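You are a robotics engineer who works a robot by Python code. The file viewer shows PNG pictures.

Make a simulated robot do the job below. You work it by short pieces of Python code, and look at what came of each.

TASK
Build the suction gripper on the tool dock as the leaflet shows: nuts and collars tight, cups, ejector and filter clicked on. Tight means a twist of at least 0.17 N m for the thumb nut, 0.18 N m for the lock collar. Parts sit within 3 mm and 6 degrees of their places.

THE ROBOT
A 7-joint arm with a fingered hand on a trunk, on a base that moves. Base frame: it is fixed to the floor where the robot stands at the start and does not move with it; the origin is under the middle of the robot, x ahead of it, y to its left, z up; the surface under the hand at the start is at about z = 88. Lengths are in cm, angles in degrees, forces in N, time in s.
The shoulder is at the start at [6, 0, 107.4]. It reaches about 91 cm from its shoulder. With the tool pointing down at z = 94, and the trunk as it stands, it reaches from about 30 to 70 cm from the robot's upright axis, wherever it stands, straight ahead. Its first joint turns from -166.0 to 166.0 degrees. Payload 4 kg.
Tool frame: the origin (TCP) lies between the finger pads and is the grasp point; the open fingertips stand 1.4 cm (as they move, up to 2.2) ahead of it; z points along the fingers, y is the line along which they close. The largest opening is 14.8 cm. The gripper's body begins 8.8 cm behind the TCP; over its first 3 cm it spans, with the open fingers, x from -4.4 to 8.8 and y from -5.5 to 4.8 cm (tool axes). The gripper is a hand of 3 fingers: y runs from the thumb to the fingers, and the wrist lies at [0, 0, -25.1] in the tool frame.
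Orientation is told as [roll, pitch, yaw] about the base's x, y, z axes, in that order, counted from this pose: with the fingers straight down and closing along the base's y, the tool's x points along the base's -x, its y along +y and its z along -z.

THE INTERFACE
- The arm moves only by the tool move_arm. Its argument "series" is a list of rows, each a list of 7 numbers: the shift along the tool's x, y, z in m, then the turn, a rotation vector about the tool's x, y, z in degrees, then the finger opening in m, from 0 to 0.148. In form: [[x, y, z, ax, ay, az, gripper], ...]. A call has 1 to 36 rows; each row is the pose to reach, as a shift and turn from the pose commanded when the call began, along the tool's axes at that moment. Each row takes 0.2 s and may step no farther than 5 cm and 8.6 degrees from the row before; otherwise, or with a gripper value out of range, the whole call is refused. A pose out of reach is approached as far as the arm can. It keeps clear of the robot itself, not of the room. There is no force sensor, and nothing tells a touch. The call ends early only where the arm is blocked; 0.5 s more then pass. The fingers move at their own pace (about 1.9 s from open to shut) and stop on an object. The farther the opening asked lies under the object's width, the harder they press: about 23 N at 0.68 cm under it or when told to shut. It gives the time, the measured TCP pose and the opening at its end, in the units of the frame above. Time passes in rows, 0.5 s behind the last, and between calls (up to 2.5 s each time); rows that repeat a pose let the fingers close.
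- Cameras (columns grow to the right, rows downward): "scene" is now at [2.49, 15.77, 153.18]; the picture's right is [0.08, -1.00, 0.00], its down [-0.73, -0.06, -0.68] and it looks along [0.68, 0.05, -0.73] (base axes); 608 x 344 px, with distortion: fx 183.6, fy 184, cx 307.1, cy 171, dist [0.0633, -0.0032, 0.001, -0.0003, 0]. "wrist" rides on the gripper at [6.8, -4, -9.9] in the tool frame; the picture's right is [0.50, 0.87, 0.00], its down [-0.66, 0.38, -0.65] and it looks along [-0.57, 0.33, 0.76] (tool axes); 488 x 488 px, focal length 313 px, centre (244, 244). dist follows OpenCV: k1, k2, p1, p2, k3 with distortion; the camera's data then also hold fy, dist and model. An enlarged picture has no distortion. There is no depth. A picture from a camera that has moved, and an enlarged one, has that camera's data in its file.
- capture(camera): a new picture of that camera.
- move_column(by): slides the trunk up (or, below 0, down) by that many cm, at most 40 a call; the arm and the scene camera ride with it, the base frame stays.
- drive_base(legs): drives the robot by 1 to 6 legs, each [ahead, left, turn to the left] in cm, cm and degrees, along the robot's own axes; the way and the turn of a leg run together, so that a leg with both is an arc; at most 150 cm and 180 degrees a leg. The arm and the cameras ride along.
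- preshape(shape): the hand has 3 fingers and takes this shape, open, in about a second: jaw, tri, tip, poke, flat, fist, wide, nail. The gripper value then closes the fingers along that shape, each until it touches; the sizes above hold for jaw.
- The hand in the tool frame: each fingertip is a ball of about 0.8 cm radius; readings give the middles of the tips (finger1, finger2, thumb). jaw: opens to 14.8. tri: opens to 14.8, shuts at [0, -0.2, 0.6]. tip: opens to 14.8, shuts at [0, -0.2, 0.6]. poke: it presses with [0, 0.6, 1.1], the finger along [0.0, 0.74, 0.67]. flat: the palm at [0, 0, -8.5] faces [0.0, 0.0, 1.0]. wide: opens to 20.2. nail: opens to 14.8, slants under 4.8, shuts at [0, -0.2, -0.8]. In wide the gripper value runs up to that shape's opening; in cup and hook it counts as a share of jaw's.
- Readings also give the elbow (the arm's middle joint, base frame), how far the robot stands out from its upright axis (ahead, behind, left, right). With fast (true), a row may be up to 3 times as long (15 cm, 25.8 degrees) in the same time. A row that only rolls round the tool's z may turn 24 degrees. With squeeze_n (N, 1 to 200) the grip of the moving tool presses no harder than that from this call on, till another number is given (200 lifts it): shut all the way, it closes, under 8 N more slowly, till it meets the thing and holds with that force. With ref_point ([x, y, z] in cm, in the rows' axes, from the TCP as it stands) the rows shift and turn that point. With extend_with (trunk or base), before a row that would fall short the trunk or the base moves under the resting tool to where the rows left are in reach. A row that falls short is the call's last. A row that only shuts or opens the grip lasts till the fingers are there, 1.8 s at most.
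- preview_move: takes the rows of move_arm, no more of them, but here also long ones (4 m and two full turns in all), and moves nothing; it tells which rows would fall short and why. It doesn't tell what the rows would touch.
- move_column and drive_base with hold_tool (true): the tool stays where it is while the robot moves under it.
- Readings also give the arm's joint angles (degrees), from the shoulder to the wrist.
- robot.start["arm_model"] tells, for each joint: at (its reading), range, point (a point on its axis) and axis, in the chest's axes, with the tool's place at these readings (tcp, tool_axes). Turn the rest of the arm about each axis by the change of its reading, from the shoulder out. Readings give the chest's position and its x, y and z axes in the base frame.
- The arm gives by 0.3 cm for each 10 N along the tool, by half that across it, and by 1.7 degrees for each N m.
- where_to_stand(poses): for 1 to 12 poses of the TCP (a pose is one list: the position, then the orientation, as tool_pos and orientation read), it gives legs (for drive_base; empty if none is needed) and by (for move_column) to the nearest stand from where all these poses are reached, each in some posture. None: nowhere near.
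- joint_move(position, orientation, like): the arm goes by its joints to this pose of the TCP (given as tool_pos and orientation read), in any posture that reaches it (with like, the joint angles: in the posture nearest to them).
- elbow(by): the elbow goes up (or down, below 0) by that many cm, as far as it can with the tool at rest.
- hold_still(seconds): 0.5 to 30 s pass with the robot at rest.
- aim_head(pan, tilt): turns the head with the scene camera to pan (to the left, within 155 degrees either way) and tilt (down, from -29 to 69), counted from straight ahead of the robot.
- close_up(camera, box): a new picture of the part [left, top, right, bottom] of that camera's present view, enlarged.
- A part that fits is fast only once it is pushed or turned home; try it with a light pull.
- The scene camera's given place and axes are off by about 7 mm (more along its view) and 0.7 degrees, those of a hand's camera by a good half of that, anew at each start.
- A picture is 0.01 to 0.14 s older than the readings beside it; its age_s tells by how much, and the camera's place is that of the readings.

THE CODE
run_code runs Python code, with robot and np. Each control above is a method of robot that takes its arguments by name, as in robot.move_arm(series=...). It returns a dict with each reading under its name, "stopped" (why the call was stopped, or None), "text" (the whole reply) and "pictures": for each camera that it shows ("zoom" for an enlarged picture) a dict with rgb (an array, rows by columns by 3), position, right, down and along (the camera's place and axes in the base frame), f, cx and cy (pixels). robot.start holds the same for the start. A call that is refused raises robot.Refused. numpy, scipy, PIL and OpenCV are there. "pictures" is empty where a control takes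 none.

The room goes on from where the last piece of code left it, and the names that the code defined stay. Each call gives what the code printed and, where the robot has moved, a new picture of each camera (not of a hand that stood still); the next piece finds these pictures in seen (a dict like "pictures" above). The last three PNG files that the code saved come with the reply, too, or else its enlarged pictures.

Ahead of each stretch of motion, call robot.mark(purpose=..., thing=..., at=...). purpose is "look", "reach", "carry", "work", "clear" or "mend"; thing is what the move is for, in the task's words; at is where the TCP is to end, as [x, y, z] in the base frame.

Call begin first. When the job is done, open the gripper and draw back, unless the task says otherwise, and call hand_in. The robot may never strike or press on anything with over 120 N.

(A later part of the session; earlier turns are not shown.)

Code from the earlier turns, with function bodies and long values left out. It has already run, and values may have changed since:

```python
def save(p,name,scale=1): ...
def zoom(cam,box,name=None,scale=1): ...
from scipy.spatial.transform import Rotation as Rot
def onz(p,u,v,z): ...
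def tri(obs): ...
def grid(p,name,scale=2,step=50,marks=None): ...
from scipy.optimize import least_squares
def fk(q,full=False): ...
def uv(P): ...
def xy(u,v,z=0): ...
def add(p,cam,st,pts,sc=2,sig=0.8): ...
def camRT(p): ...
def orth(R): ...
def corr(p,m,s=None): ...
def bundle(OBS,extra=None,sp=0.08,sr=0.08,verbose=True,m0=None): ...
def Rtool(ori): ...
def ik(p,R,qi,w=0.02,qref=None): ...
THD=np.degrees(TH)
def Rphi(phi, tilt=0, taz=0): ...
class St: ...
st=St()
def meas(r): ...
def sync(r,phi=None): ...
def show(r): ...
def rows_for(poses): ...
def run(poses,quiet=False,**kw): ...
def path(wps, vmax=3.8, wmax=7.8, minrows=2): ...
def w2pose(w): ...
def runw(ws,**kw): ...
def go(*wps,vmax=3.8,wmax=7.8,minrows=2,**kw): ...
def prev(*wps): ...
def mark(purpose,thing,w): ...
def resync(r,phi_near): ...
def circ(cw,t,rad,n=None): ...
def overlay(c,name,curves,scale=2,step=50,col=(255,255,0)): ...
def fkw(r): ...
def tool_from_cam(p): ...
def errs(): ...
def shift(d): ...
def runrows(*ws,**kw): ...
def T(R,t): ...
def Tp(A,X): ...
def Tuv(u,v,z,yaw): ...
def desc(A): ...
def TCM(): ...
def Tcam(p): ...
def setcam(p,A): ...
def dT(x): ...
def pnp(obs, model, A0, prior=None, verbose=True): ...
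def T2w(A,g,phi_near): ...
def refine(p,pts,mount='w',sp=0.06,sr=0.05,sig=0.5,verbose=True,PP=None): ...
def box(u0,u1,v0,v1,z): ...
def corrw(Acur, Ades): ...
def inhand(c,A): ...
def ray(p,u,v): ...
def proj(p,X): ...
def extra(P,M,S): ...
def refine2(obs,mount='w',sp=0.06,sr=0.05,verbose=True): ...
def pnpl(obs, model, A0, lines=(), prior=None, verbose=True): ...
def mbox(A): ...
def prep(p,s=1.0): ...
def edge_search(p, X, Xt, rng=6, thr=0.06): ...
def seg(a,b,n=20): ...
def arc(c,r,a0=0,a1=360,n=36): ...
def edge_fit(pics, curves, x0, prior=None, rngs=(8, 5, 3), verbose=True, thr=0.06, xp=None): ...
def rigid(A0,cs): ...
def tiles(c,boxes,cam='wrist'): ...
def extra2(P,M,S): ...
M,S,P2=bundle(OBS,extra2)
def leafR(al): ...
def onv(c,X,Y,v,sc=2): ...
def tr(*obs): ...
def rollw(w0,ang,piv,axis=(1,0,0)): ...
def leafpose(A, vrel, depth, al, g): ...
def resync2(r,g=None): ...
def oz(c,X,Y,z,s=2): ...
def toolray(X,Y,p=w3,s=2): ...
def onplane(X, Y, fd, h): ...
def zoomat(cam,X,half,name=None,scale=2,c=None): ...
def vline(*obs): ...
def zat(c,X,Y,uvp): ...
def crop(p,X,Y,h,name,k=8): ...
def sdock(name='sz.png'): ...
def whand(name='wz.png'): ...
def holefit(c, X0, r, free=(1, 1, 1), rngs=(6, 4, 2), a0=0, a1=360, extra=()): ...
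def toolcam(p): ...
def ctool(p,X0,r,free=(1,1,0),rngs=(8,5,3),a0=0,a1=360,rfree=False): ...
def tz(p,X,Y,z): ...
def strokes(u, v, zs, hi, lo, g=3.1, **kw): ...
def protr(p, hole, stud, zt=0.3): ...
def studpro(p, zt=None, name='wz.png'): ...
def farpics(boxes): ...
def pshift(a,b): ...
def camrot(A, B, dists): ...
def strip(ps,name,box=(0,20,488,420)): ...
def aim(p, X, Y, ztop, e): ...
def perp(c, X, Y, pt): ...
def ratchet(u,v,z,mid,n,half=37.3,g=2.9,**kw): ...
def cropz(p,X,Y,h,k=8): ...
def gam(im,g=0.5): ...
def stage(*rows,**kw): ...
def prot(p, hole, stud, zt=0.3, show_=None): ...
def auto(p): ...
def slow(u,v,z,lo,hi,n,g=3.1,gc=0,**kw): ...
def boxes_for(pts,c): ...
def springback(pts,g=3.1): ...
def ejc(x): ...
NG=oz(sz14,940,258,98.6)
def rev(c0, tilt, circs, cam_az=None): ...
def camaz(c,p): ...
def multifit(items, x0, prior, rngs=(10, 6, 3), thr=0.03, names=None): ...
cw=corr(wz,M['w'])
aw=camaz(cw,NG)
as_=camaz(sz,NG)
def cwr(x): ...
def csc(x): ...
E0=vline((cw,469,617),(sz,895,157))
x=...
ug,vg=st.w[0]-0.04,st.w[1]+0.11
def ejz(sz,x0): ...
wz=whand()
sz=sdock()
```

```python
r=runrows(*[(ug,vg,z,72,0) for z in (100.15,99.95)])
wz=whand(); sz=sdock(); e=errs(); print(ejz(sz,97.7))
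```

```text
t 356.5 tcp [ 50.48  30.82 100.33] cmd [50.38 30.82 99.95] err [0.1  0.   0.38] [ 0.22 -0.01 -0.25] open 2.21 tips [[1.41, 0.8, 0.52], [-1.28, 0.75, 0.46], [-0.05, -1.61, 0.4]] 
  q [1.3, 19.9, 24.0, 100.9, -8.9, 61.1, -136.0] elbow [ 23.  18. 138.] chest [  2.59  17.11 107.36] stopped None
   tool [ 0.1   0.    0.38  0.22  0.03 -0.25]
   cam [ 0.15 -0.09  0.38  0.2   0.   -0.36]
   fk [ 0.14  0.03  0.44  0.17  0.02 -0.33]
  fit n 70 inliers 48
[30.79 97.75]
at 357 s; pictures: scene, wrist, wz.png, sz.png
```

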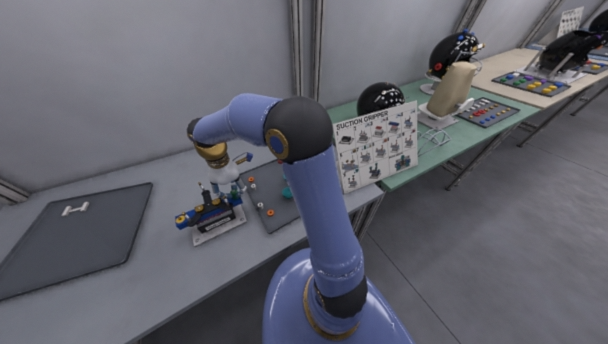

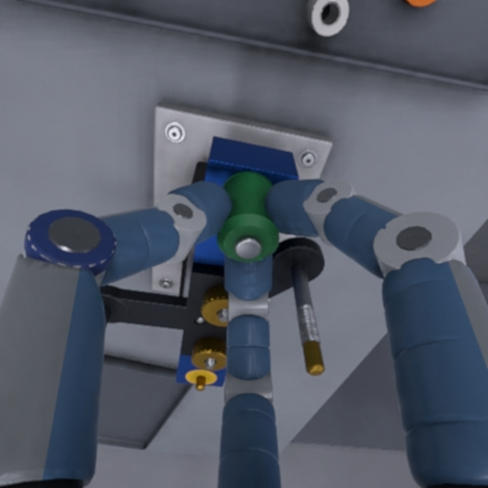

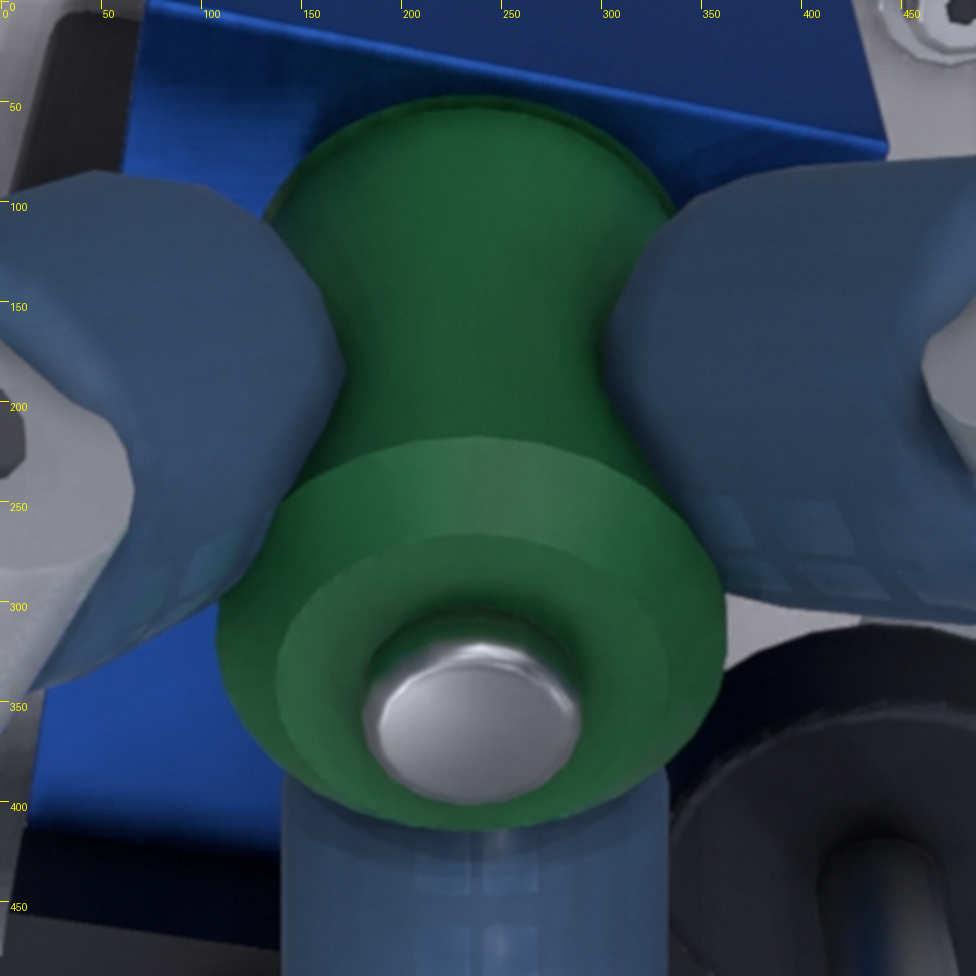

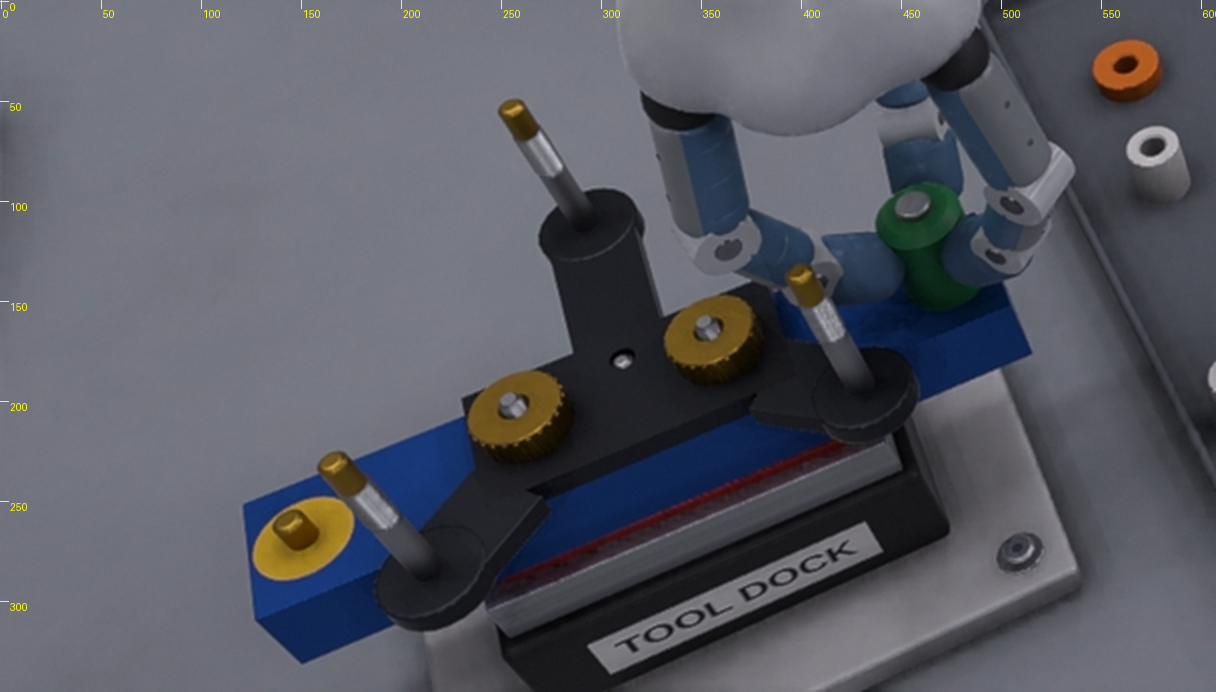

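```python
gaps=[wz]
r=runrows(*[(ug,vg,z,72,0) for z in (99.8,99.65)])
wz=whand(); sz=sdock(); e=errs(); gaps.append(wz)
```

```text
t 357.1 tcp [ 50.47  30.99 100.34] cmd [50.38 30.82 99.65] err [0.09 0.17 0.69] [ 0.18 -0.09 -0.25] open 2.22 tips [[1.46, 0.85, 0.39], [-1.28, 0.75, 0.46], [-0.05, -1.61, 0.4]] 
  q [1.3, 20.0, 24.0, 101.0, -9.0, 60.8, -136.0] elbow [ 23.  18. 138.] chest [  2.66  17.09 107.24] stopped None
   tool [ 0.09  0.17  0.69  0.19 -0.06 -0.25]
   cam [ 0.21 -0.03  0.69  0.2  -0.16 -0.23]
   fk [ 0.26  0.02  0.52  0.2  -0.11 -0.26]
at 357 s; pictures: scene, wrist, wz.png, sz.png
```

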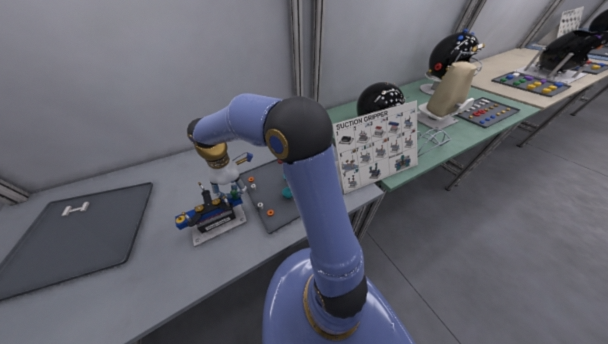

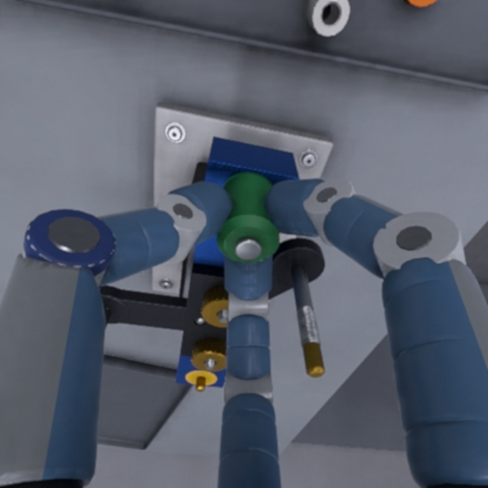

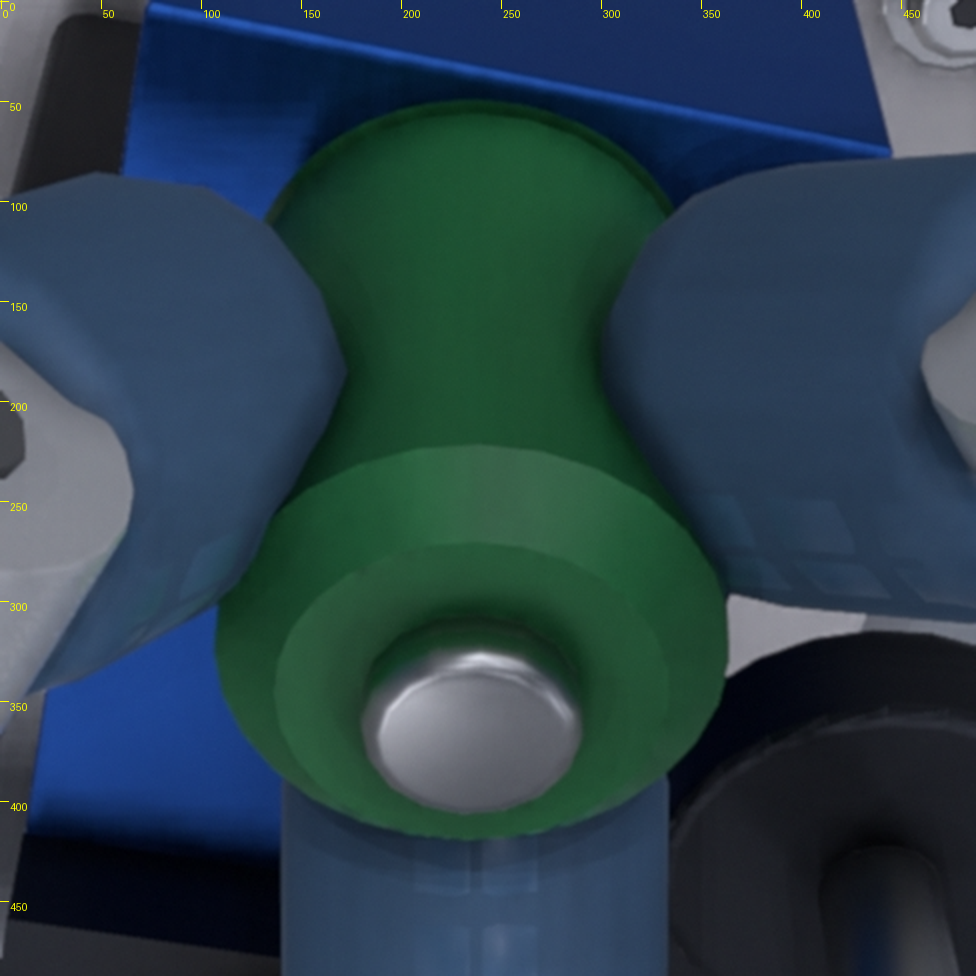

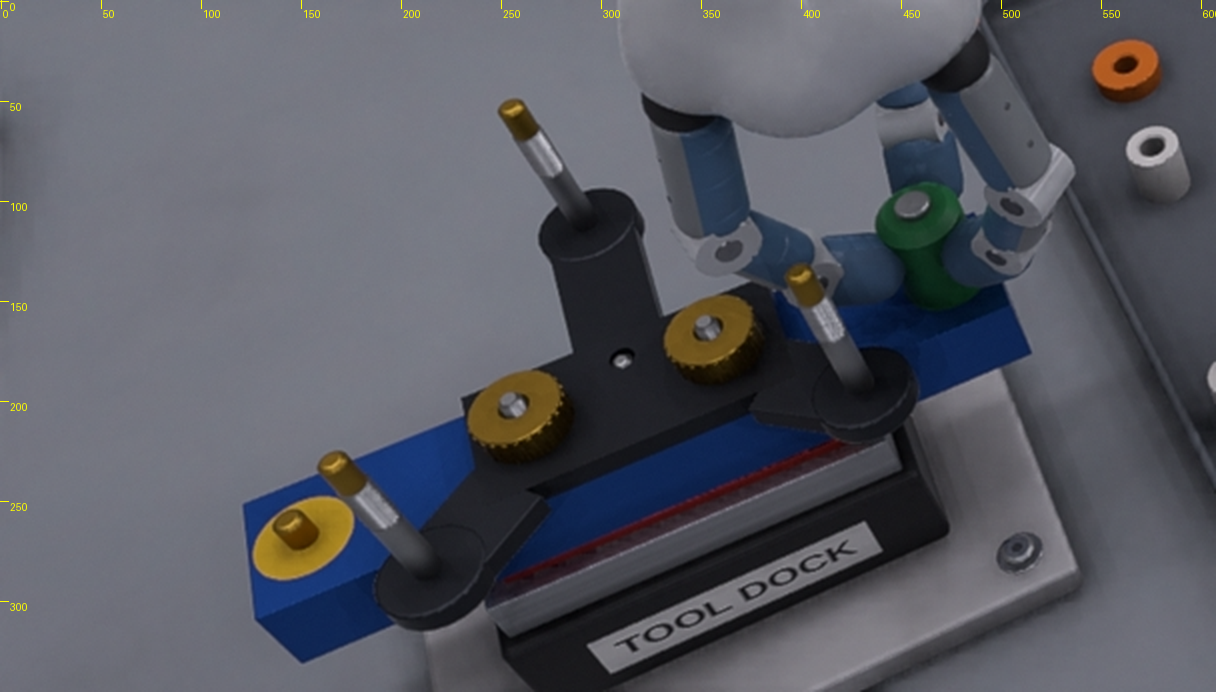

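```python
mark('work','ejector',(ug,vg,100.6))
r=runrows(*[(ug,vg,z,72,0) for z in (100.1,100.45,100.6)])
wz=whand(); sz=sdock(); e=errs(); gaps.append(wz)
```

```text
t 357.9 tcp [ 50.47  30.92 100.39] cmd [ 50.38  30.82 100.6 ] err [ 0.09  0.1  -0.21] [ 0.18  0.13 -0.25] open 2.13 tips [[1.39, 0.73, 0.46], [-1.35, 0.71, 0.47], [0.01, -1.72, 0.51]] 
  q [1.3, 19.8, 24.1, 100.7, -8.8, 61.5, -136.1] elbow [ 23.  18. 138.] chest [  2.72  16.99 107.2 ] stopped None
   tool [ 0.09  0.1  -0.21  0.16  0.16 -0.25]
   cam [ 0.12  0.1  -0.15  0.16  0.14 -0.3 ]
   fk [ 0.19 -0.01 -0.22  0.17  0.19 -0.2 ]
at 358 s; pictures: scene, wrist, wz.png, sz.png
```

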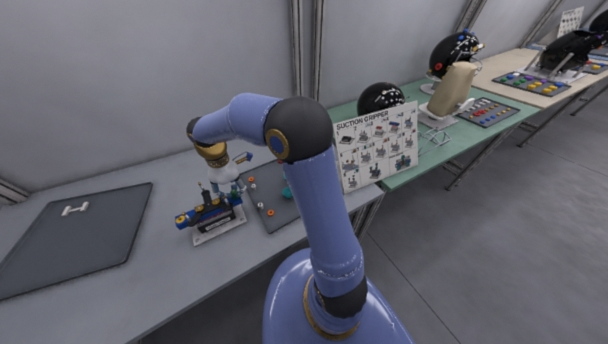

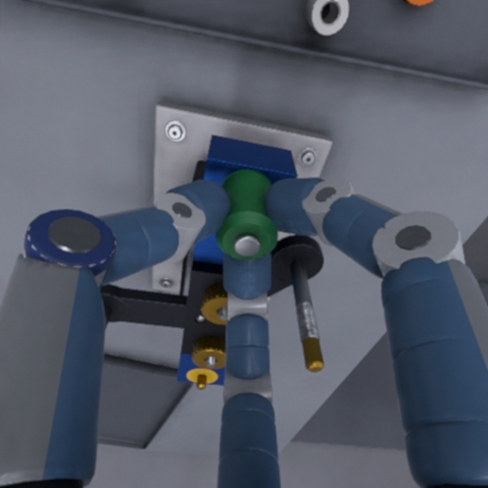

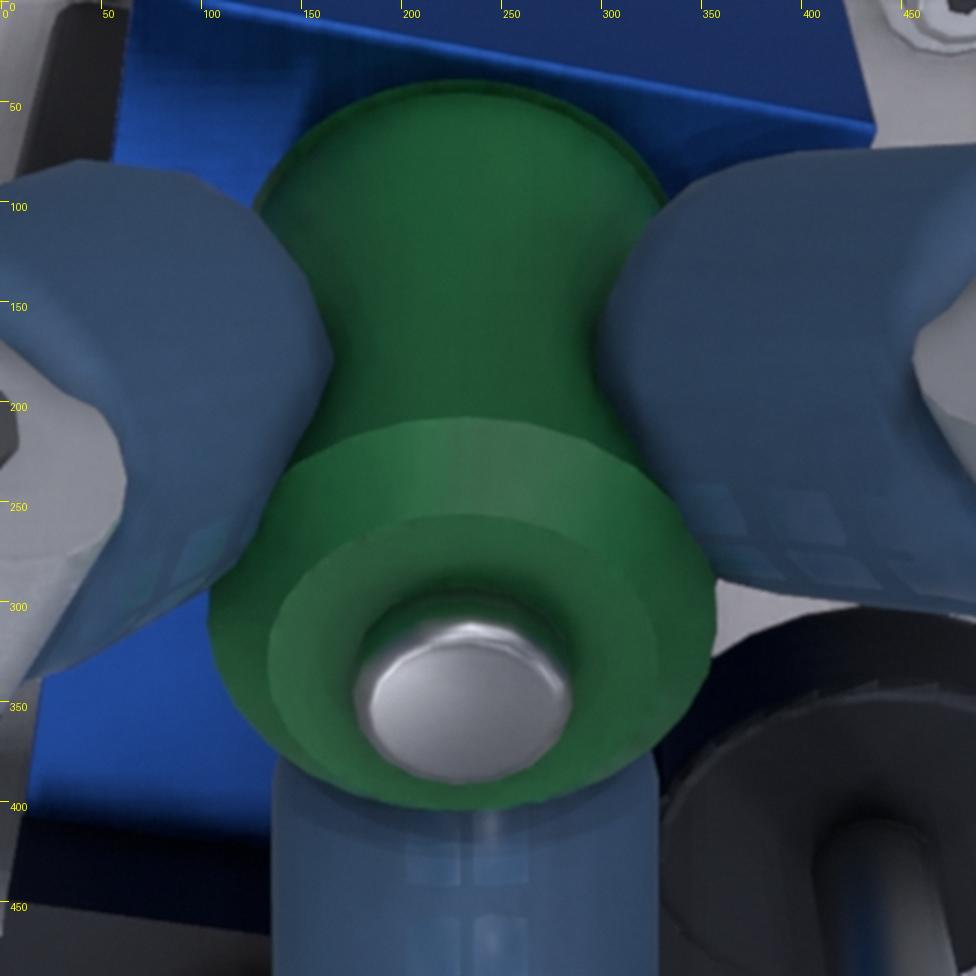

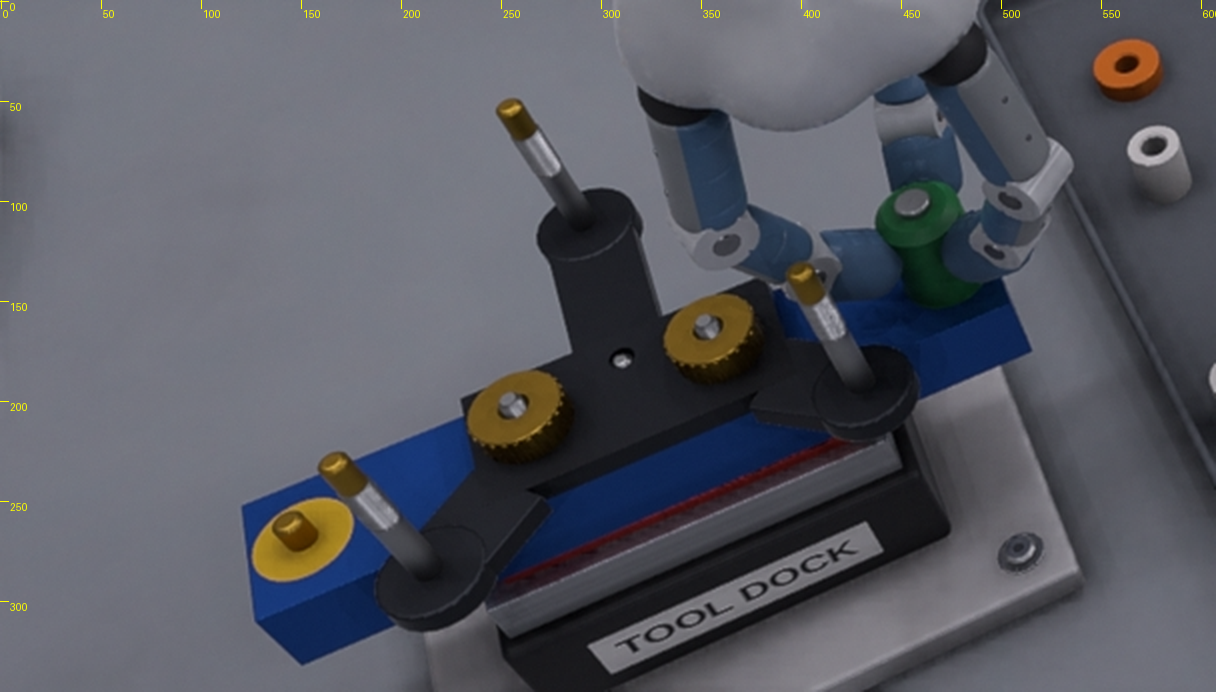

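```python
org=np.array([[85.7,7.5],[65.15,7.5],[85.6,1.1],[80.3,8.2],[69.8,9.3],[83.0,-7.4],[84.1,-12.05],[89.6,-9.4],[68.6,-2.1]])
now=np.array([[63.75,22.72],[43.32,21.56],[63.9,16.3],[58.22,23.24],[47.76,23.97],[61.55,7.6],[62.78,3.18],[68.2,6.0],[46.94,12.12]])
A_,B_=org-org.mean(0),now-now.mean(0); ang=np.arctan2((A_[:,0]*B_[:,1]-A_[:,1]*B_[:,0]).sum(),(A_*B_).sum()); R2=np.array([[np.cos(ang),-np.sin(ang)],[np.sin(ang),np.cos(ang)]])
tt=lambda p:(np.array(p)-org.mean(0))@R2.T+now.mean(0)
print(np.degrees(ang),np.abs(tt(org)-now).max())
for n,p in dict(filter=(76.1,-15),cup3=(68.5,-16.35),slv3=(59.5,-18.05),ring3=(88.5,-17.5),col1=(62.3,-9),FR=(57.7,-21.5),FL=(57.7,11.2),BR=(92,-21.5),BL=(92,11.2)).items(): print(n,tt(p).round(2))
F0=tt((76.1,-15))
mark('clear','ejector',(ug,vg,104))
r=runrows((ug,vg,100.4,72,0),(ug,vg,100.4,72,3.3),quiet=True)
w=(F0[0]-0.1,F0[1],95.6,-12,3.3)
mark('reach','filter',(F0[0],F0[1],92))
r=go((ug,vg-.1,102.5,70,3.3),(ug+.3,vg-2.5,104.2,62,3.3),(53,12,102,22,3.3),(F0[0]-.2,F0[1]+1,97.5,-8,3.3),w,vmax=3.8,wmax=8.2)
wf=zoom('wrist',[0,0,488,488]); grid(wf,'wf.png',2)
wz=zoomat('wrist',xy(F0[0],F0[1],91),60,'wz.png',c=wf)
sz15=sdock(); e=errs()
```

```text
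2.462721977653512 0.22749417244115122
filter [55.05 -0.22]
cup3 [47.51 -1.9 ]
slv3 [38.59 -3.98]
ring3 [67.54 -2.19]
col1 [41.    5.18]
FR [36.94 -7.51]
FL [35.54 25.16]
BR [71.21 -6.03]
BL [69.81 26.64]
t 362.4 tcp [54.91 -0.17 95.45] cmd [54.95 -0.22 95.6 ] err [-0.03  0.05 -0.15] [ 0.19 -0.08  0.05] open 3.13 tips [[2.05, 1.21, 0.54], [-2.08, 1.29, 0.6], [0.0, -2.41, 0.64]] 
  q [19.3, 30.2, -1.6, 91.8, 1.2, 58.1, -99.4] elbow [ 28.  10. 135.] chest [  2.71  17.   107.22] stopped None
   tool [-0.03  0.05 -0.15  0.2  -0.04  0.05]
   cam [ 0.05  0.03 -0.18  0.19 -0.05  0.12]
   fk [ 0.08 -0.03 -0.22  0.22  0.01  0.02]
at 362 s; pictures: scene, wrist, wf.png, wz.png, sz.png
```

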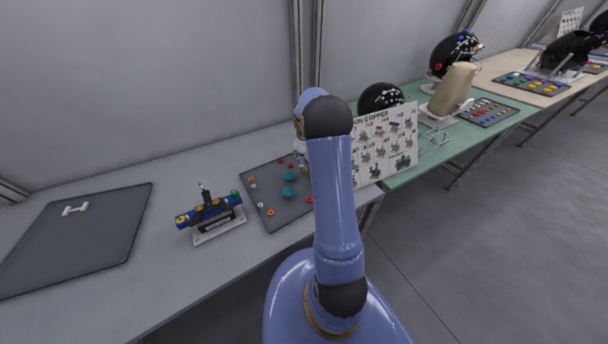

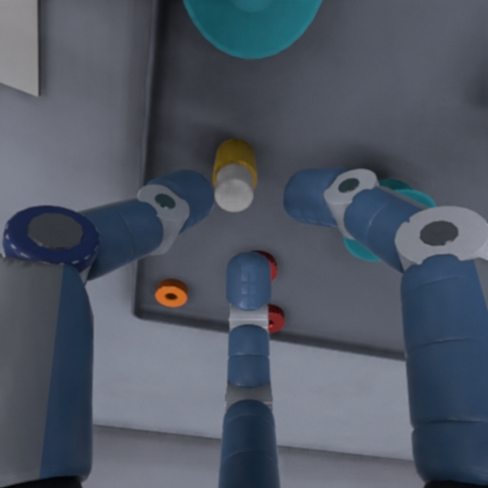

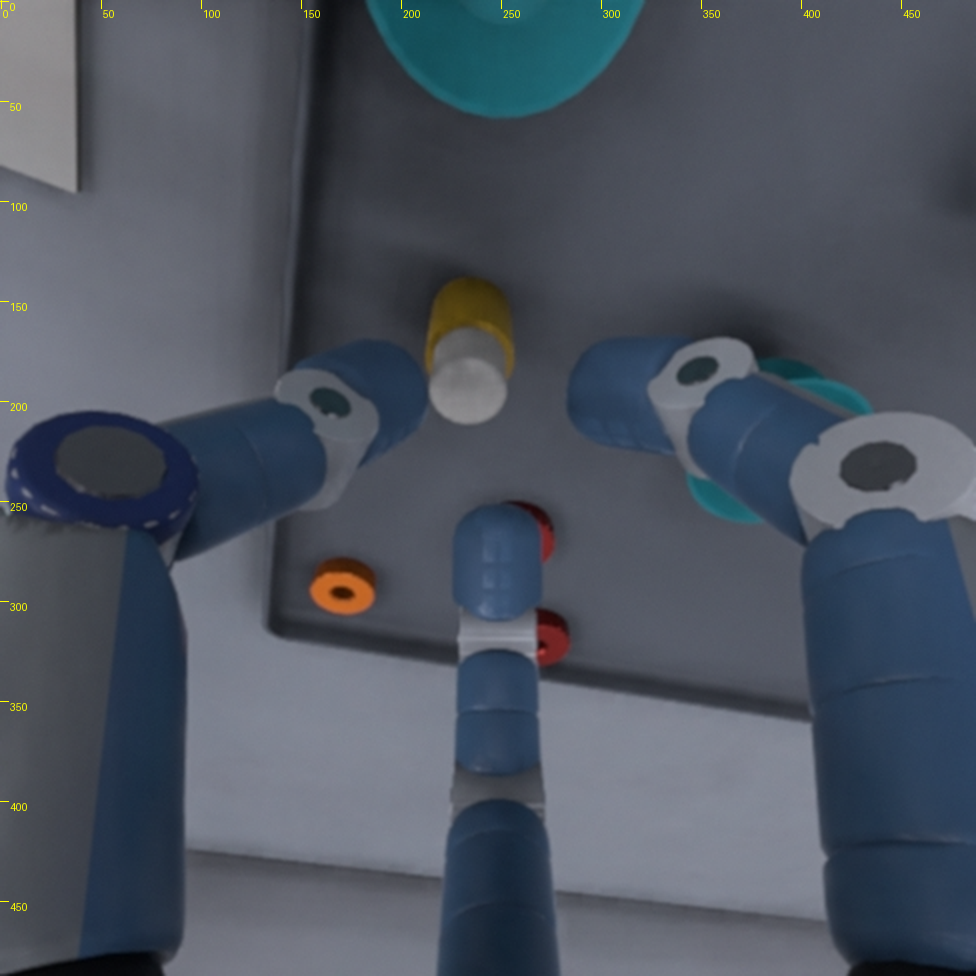

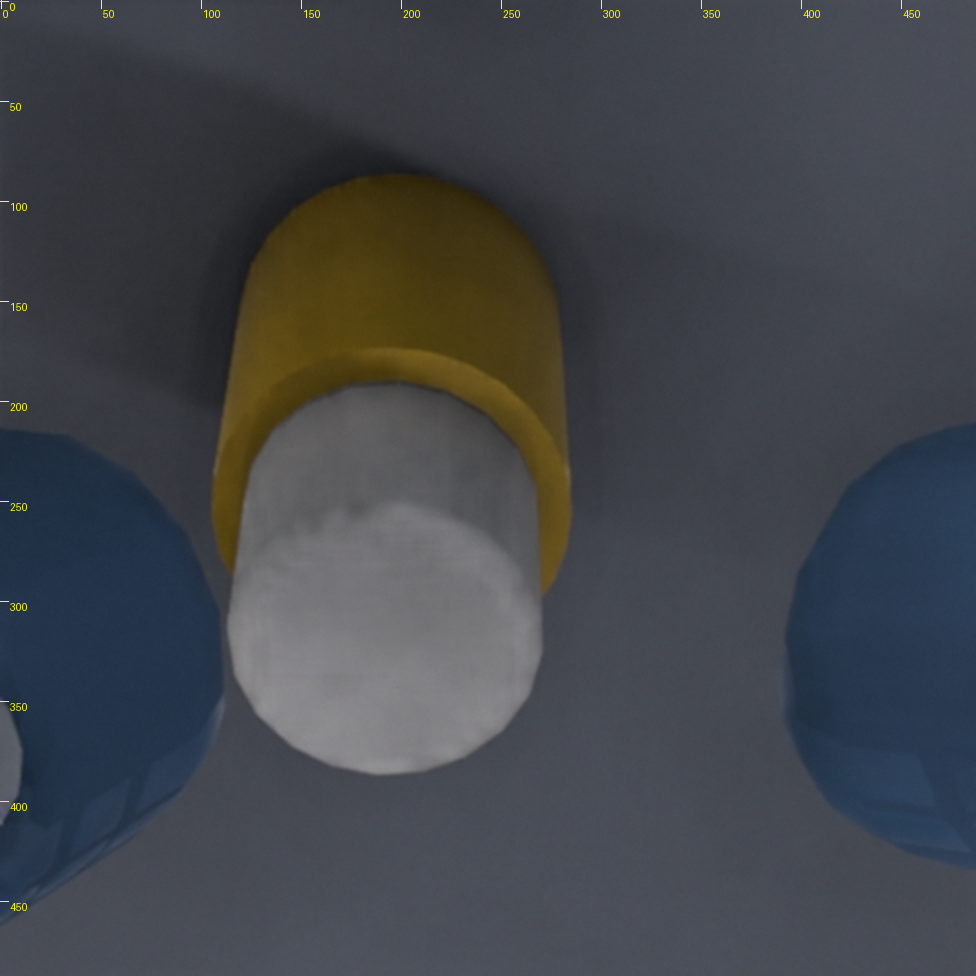

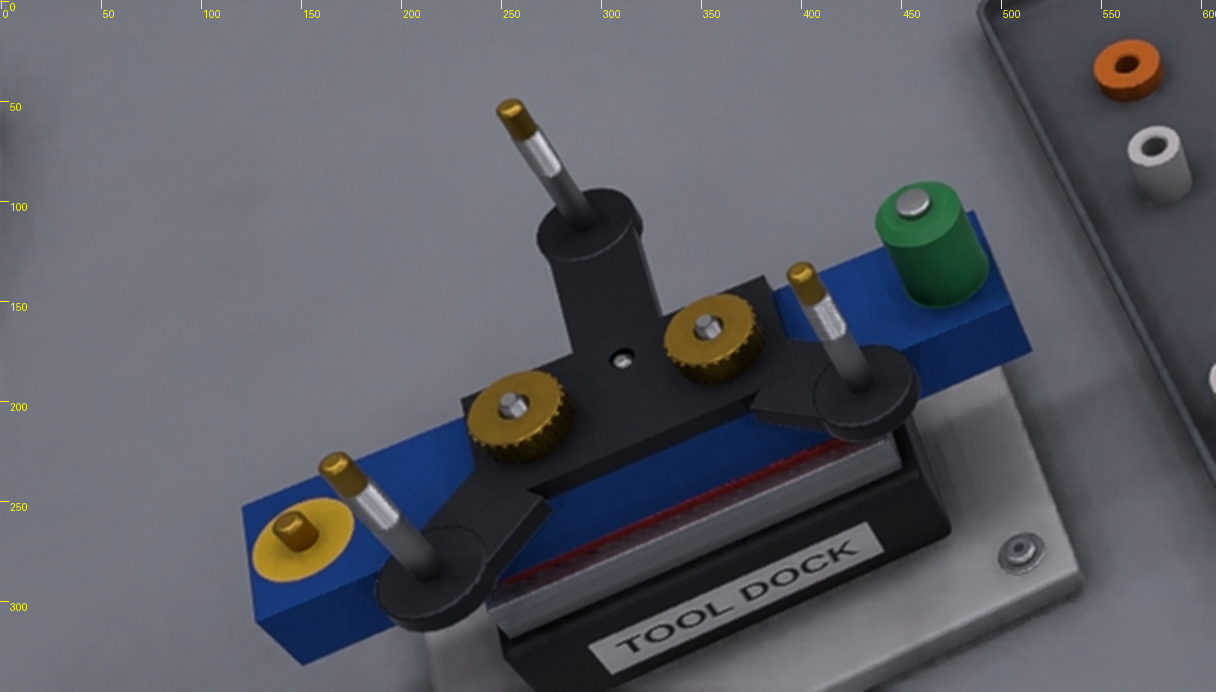

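```python
cw=corr(wz,M['w']); aw=camaz(cw,F0)
X0=oz(cw,392,515,91.3); print(X0)
def flc(x): return rev([x[0],x[1],88.7+e[1,2]-e[:,2].mean()],(0,0),[(x[2],0,-60,60),(x[2],x[3],-110,110),(x[4],x[3],-70,70),(x[4],x[5],90,270)],aw)
x=multifit([(cw,flc)],[X0[0],X0[1],1.1,2.6,0.9,4.1],[1]*6,rngs=(20,12,6,3),names=['o.png']); print(x.round(3))
FI=x.copy()
u,v=aim(wz,392,515,88.7+x[3],e); 
pc=(np.ravel(proj(cw,xy(x[0],x[1],88.7+e[1,2]-e[:,2].mean()+x[3])))+.5)*2; print(pc); u,v=aim(wz,pc[0],pc[1],88.7+x[3],e)
```

```text
[55.22 -0.8  91.3 ]
  fit n 80 inliers 77
[55.268 -0.79   1.082  2.508  0.879  3.967]
  in tool [-0.39 -0.54  4.21] move [ 0.27 -0.64]
[391.47139393 514.52793045]
  in tool [-0.39 -0.54  4.21] move [ 0.26 -0.65]
at 362 s; pictures: o.png
```

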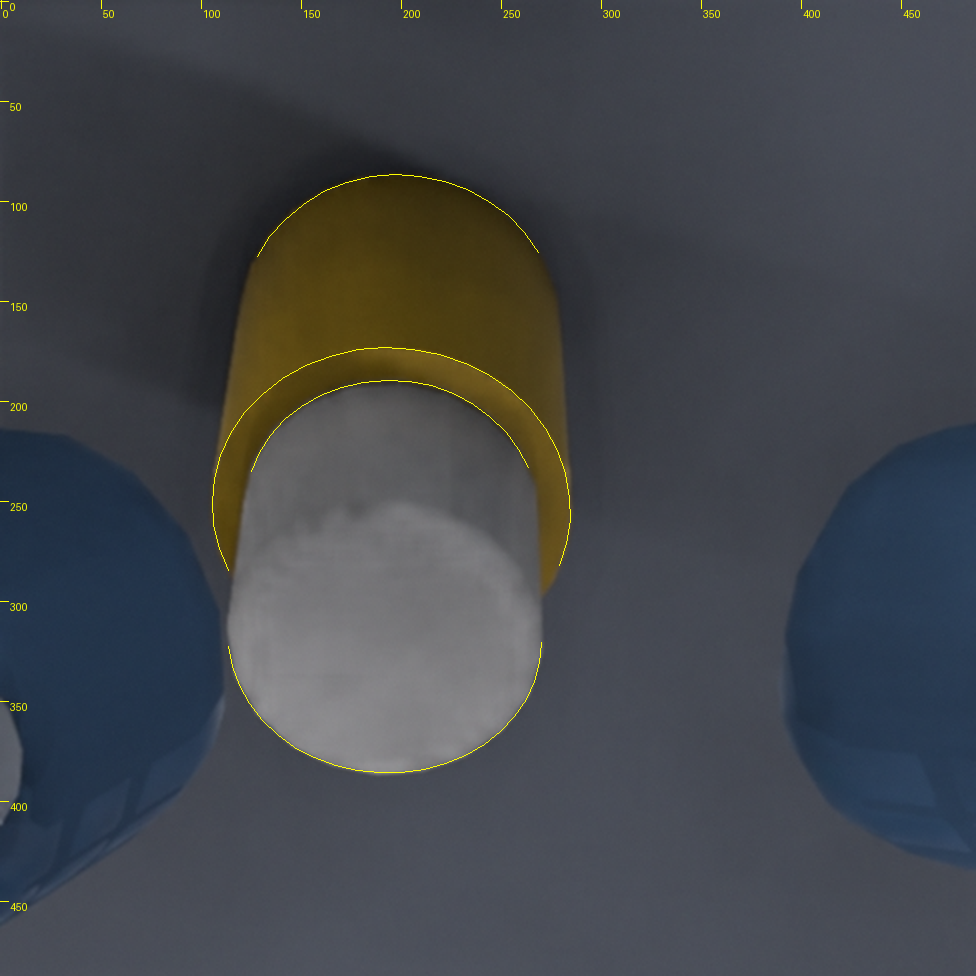

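```python
w=(u,v,91.25,-12,3.3)
r=go((u,v,94.4,-12,3.3),(u,v,92.6,-12,3.3),w,vmax=1.4)
g0=whand(None)
r=runrows((u,v,91.25,-12,0),squeeze_n=10)
g1=whand(None); strip([g0,g1],'seq.png',(0,0,488,488)); e=errs()
```

```text
t 363.7 tcp [55.28 -0.87 91.11] cmd [55.21 -0.87 91.25] err [ 0.07  0.   -0.14] [ 0.24 -0.2   0.15] open 3.13 tips [[2.05, 1.21, 0.54], [-2.08, 1.29, 0.6], [0.0, -2.41, 0.64]] 
  q [20.0, 34.5, -1.3, 92.9, 1.1, 52.7, -100.1] elbow [ 29.  10. 133.] chest [  2.72  16.98 107.22] stopped None
t 364.8 tcp [55.29 -0.86 91.1 ] cmd [55.21 -0.87 91.25] err [ 0.08  0.   -0.15] [ 0.15 -0.17  0.15] open 1.67 tips [[1.52, 0.87, 0.55], [-1.47, 0.79, 0.58], [-0.03, -1.46, 0.62]] 
  q [20.0, 34.4, -1.3, 93.0, 1.1, 52.6, -100.1] elbow [ 29.  10. 133.] chest [  2.72  16.99 107.21] stopped None
   tool [ 0.08  0.   -0.15  0.18 -0.14  0.15]
   cam [ 0.01  0.19  0.01  0.17 -0.16  0.17]
   fk [ 0.15  0.01 -0.12  0.12 -0.05  0.3 ]
at 365 s; pictures: scene, wrist, seq.png
```

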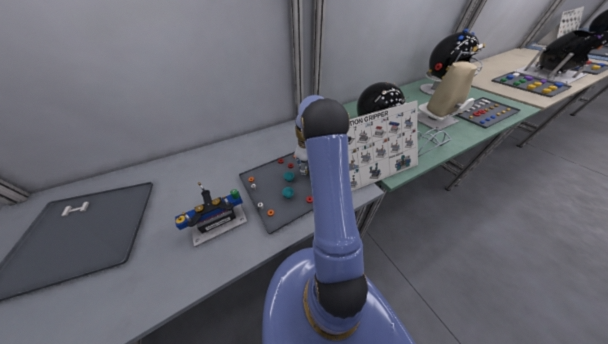

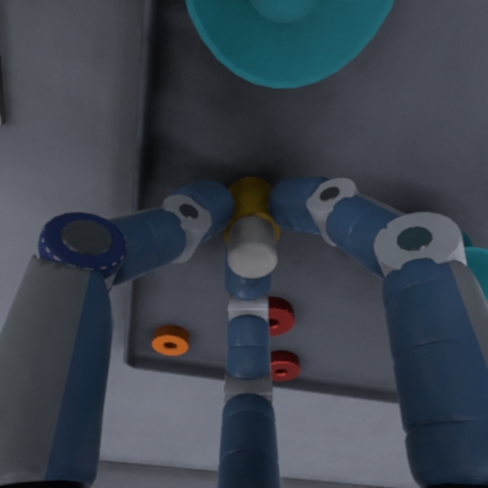

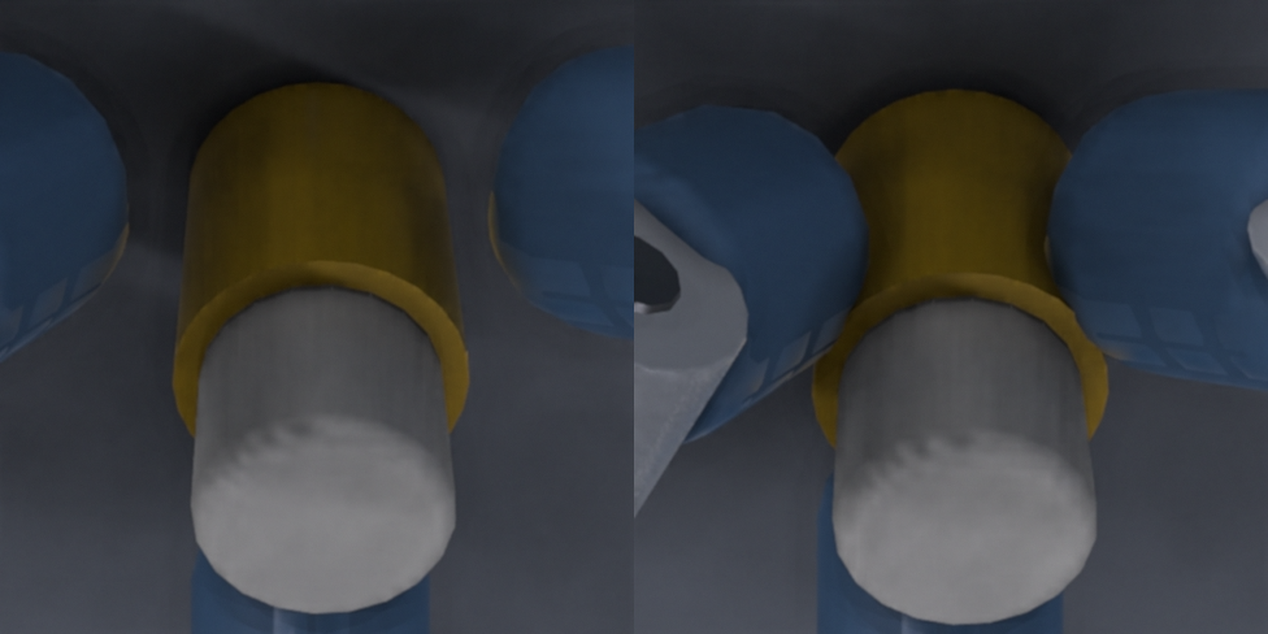

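```python
NY=oz(sz15,289,523,98.6); print(NY)
uy,vy=NY[0]-0.08,NY[1]-0.05
w=(uy,vy,102.25,-108,0)
mark('carry','filter',(uy,vy,100.1))
r=go((u,v,93.5,-13,0),(54.8,4,100,-28,0),(53,24,106.6,-68,0),(51,45.8,106.8,-104,0),(uy,vy,104.6,-108,0),w,vmax=3.9,wmax=8.2)
wz=whand(); sz=sdock(); e=errs()
```

```text
[50.54 48.32 98.6 ]
t 368.7 tcp [ 50.5   48.43 102.18] cmd [ 50.46  48.27 102.25] err [ 0.04  0.16 -0.07] [0.   0.   0.05] open 1.67 tips [[1.52, 0.8, 0.65], [-1.49, 0.78, 0.5], [-0.03, -1.46, 0.62]] 
  q [-37.9, 30.9, -1.7, 78.1, 1.0, 71.1, 54.0] elbow [ 25.  30. 134.] chest [  2.71  17.01 107.22] stopped None
   tool [ 0.04  0.16 -0.07  0.    0.    0.05]
   cam [ 0.11  0.02 -0.02 -0.09  0.03  0.13]
   fk [ 0.04 -0.07 -0.16 -0.01  0.12  0.05]
at 369 s; pictures: scene, wrist, wz.png, sz.png
```

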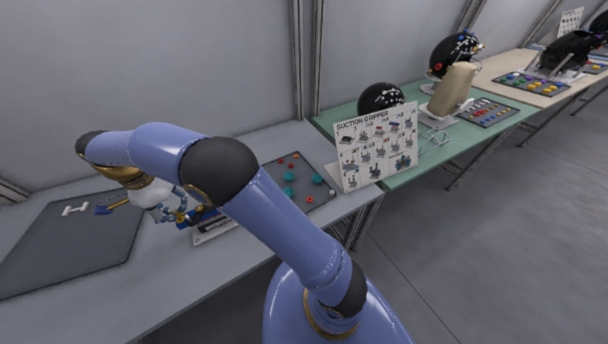

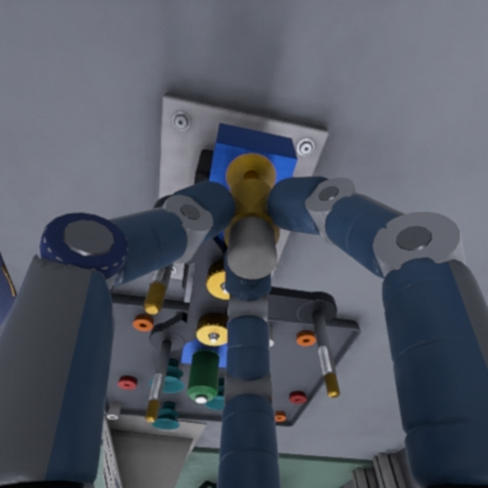

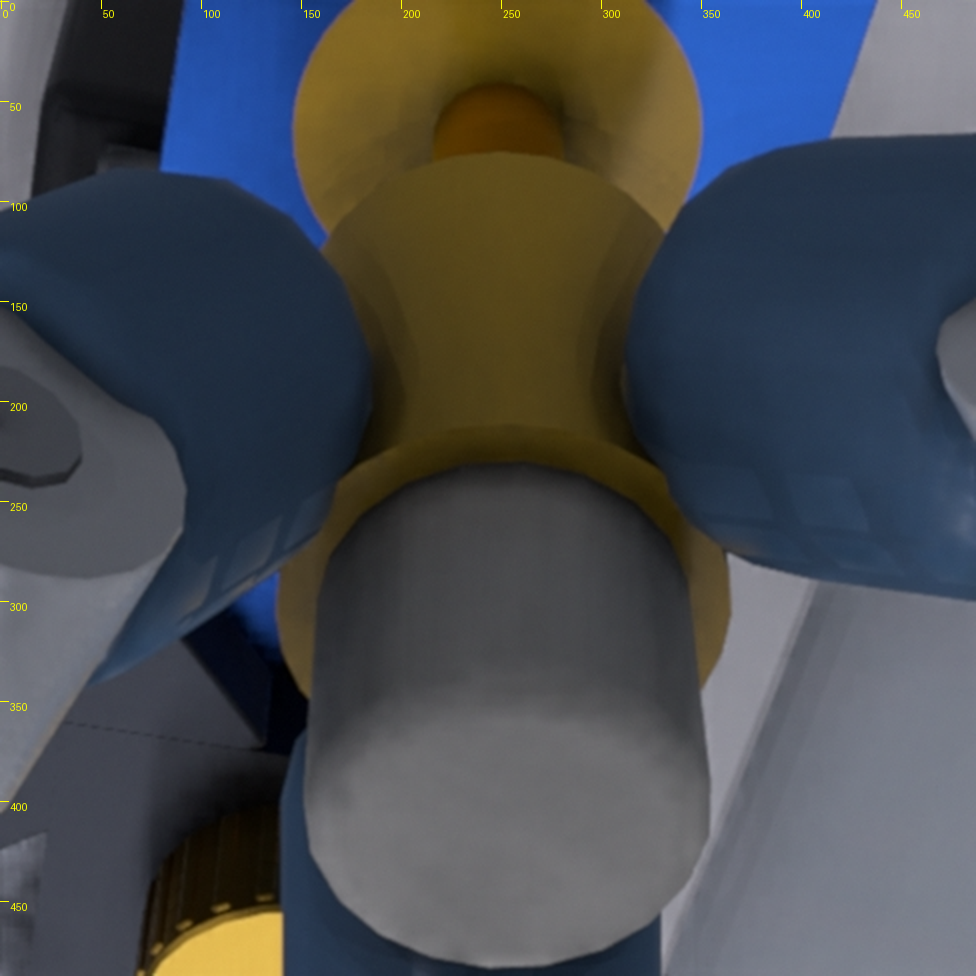

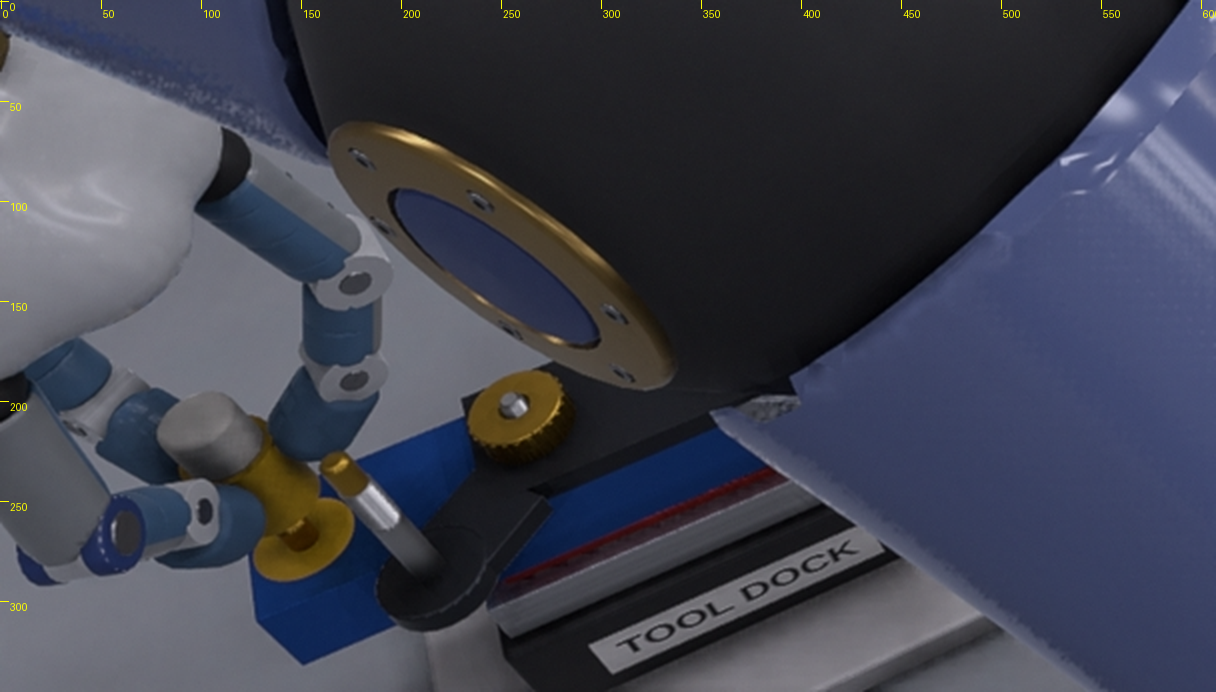

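```python
np.set_printoptions(suppress=True)
cw=corr(wz,M['w']); aw=camaz(cw,NY); as_=camaz(sz,NY)
def cwr(x):
    o=x[7:10]; return rev(x[:3]+o,x[3:5],[(1.085,0,-50,50),(1.085,2.51,-45,45),(1.085,2.51,70,110),(1.085,2.51,-110,-70),(0.88,2.51,-70,70),(0.88,3.97,90,270)],aw)+rev(np.r_[x[5:7],97.66]+o,(0,0),[(1.24,0,45,125),(1.24,0,-125,-45),(0.4,0,-70,70)],aw)
def csc(x): return rev(x[:3],x[3:5],[(1.085,0,-20,80),(0.88,2.51,-60,70),(0.88,3.97,110,260)],as_)+rev(np.r_[x[5:7],97.66],(0,0),[(1.24,0,-80,110)],as_)
E0=vline((cw,503,607),(sz,200,421)); print(E0,zat(sz,200,421,E0)-4.1,zat(cw,503,607,E0)-2.51)
x=multifit([(cw,cwr),(sz,csc)],[E0[0],E0[1],zat(sz,200,421,E0)-4.1,0,0,NY[0],NY[1],0.05,0,0.1],[1,1,1,3,3,1,1,.2,.2,.2],rngs=(16,10,6,3),names=['o1.png','o2.png'])
print(x.round(3),'offset',(x[:2]-x[5:7]).round(3))
```

```text
[50.70285827 48.22374991] 99.32490537917803 99.74162664429068
  fit n 157 inliers 105
[50.592 48.182 99.535 -0.911  4.428 50.576 48.341  0.126 -0.028  0.217] offset [ 0.017 -0.159]
at 369 s; pictures: o1.png, o2.png
```

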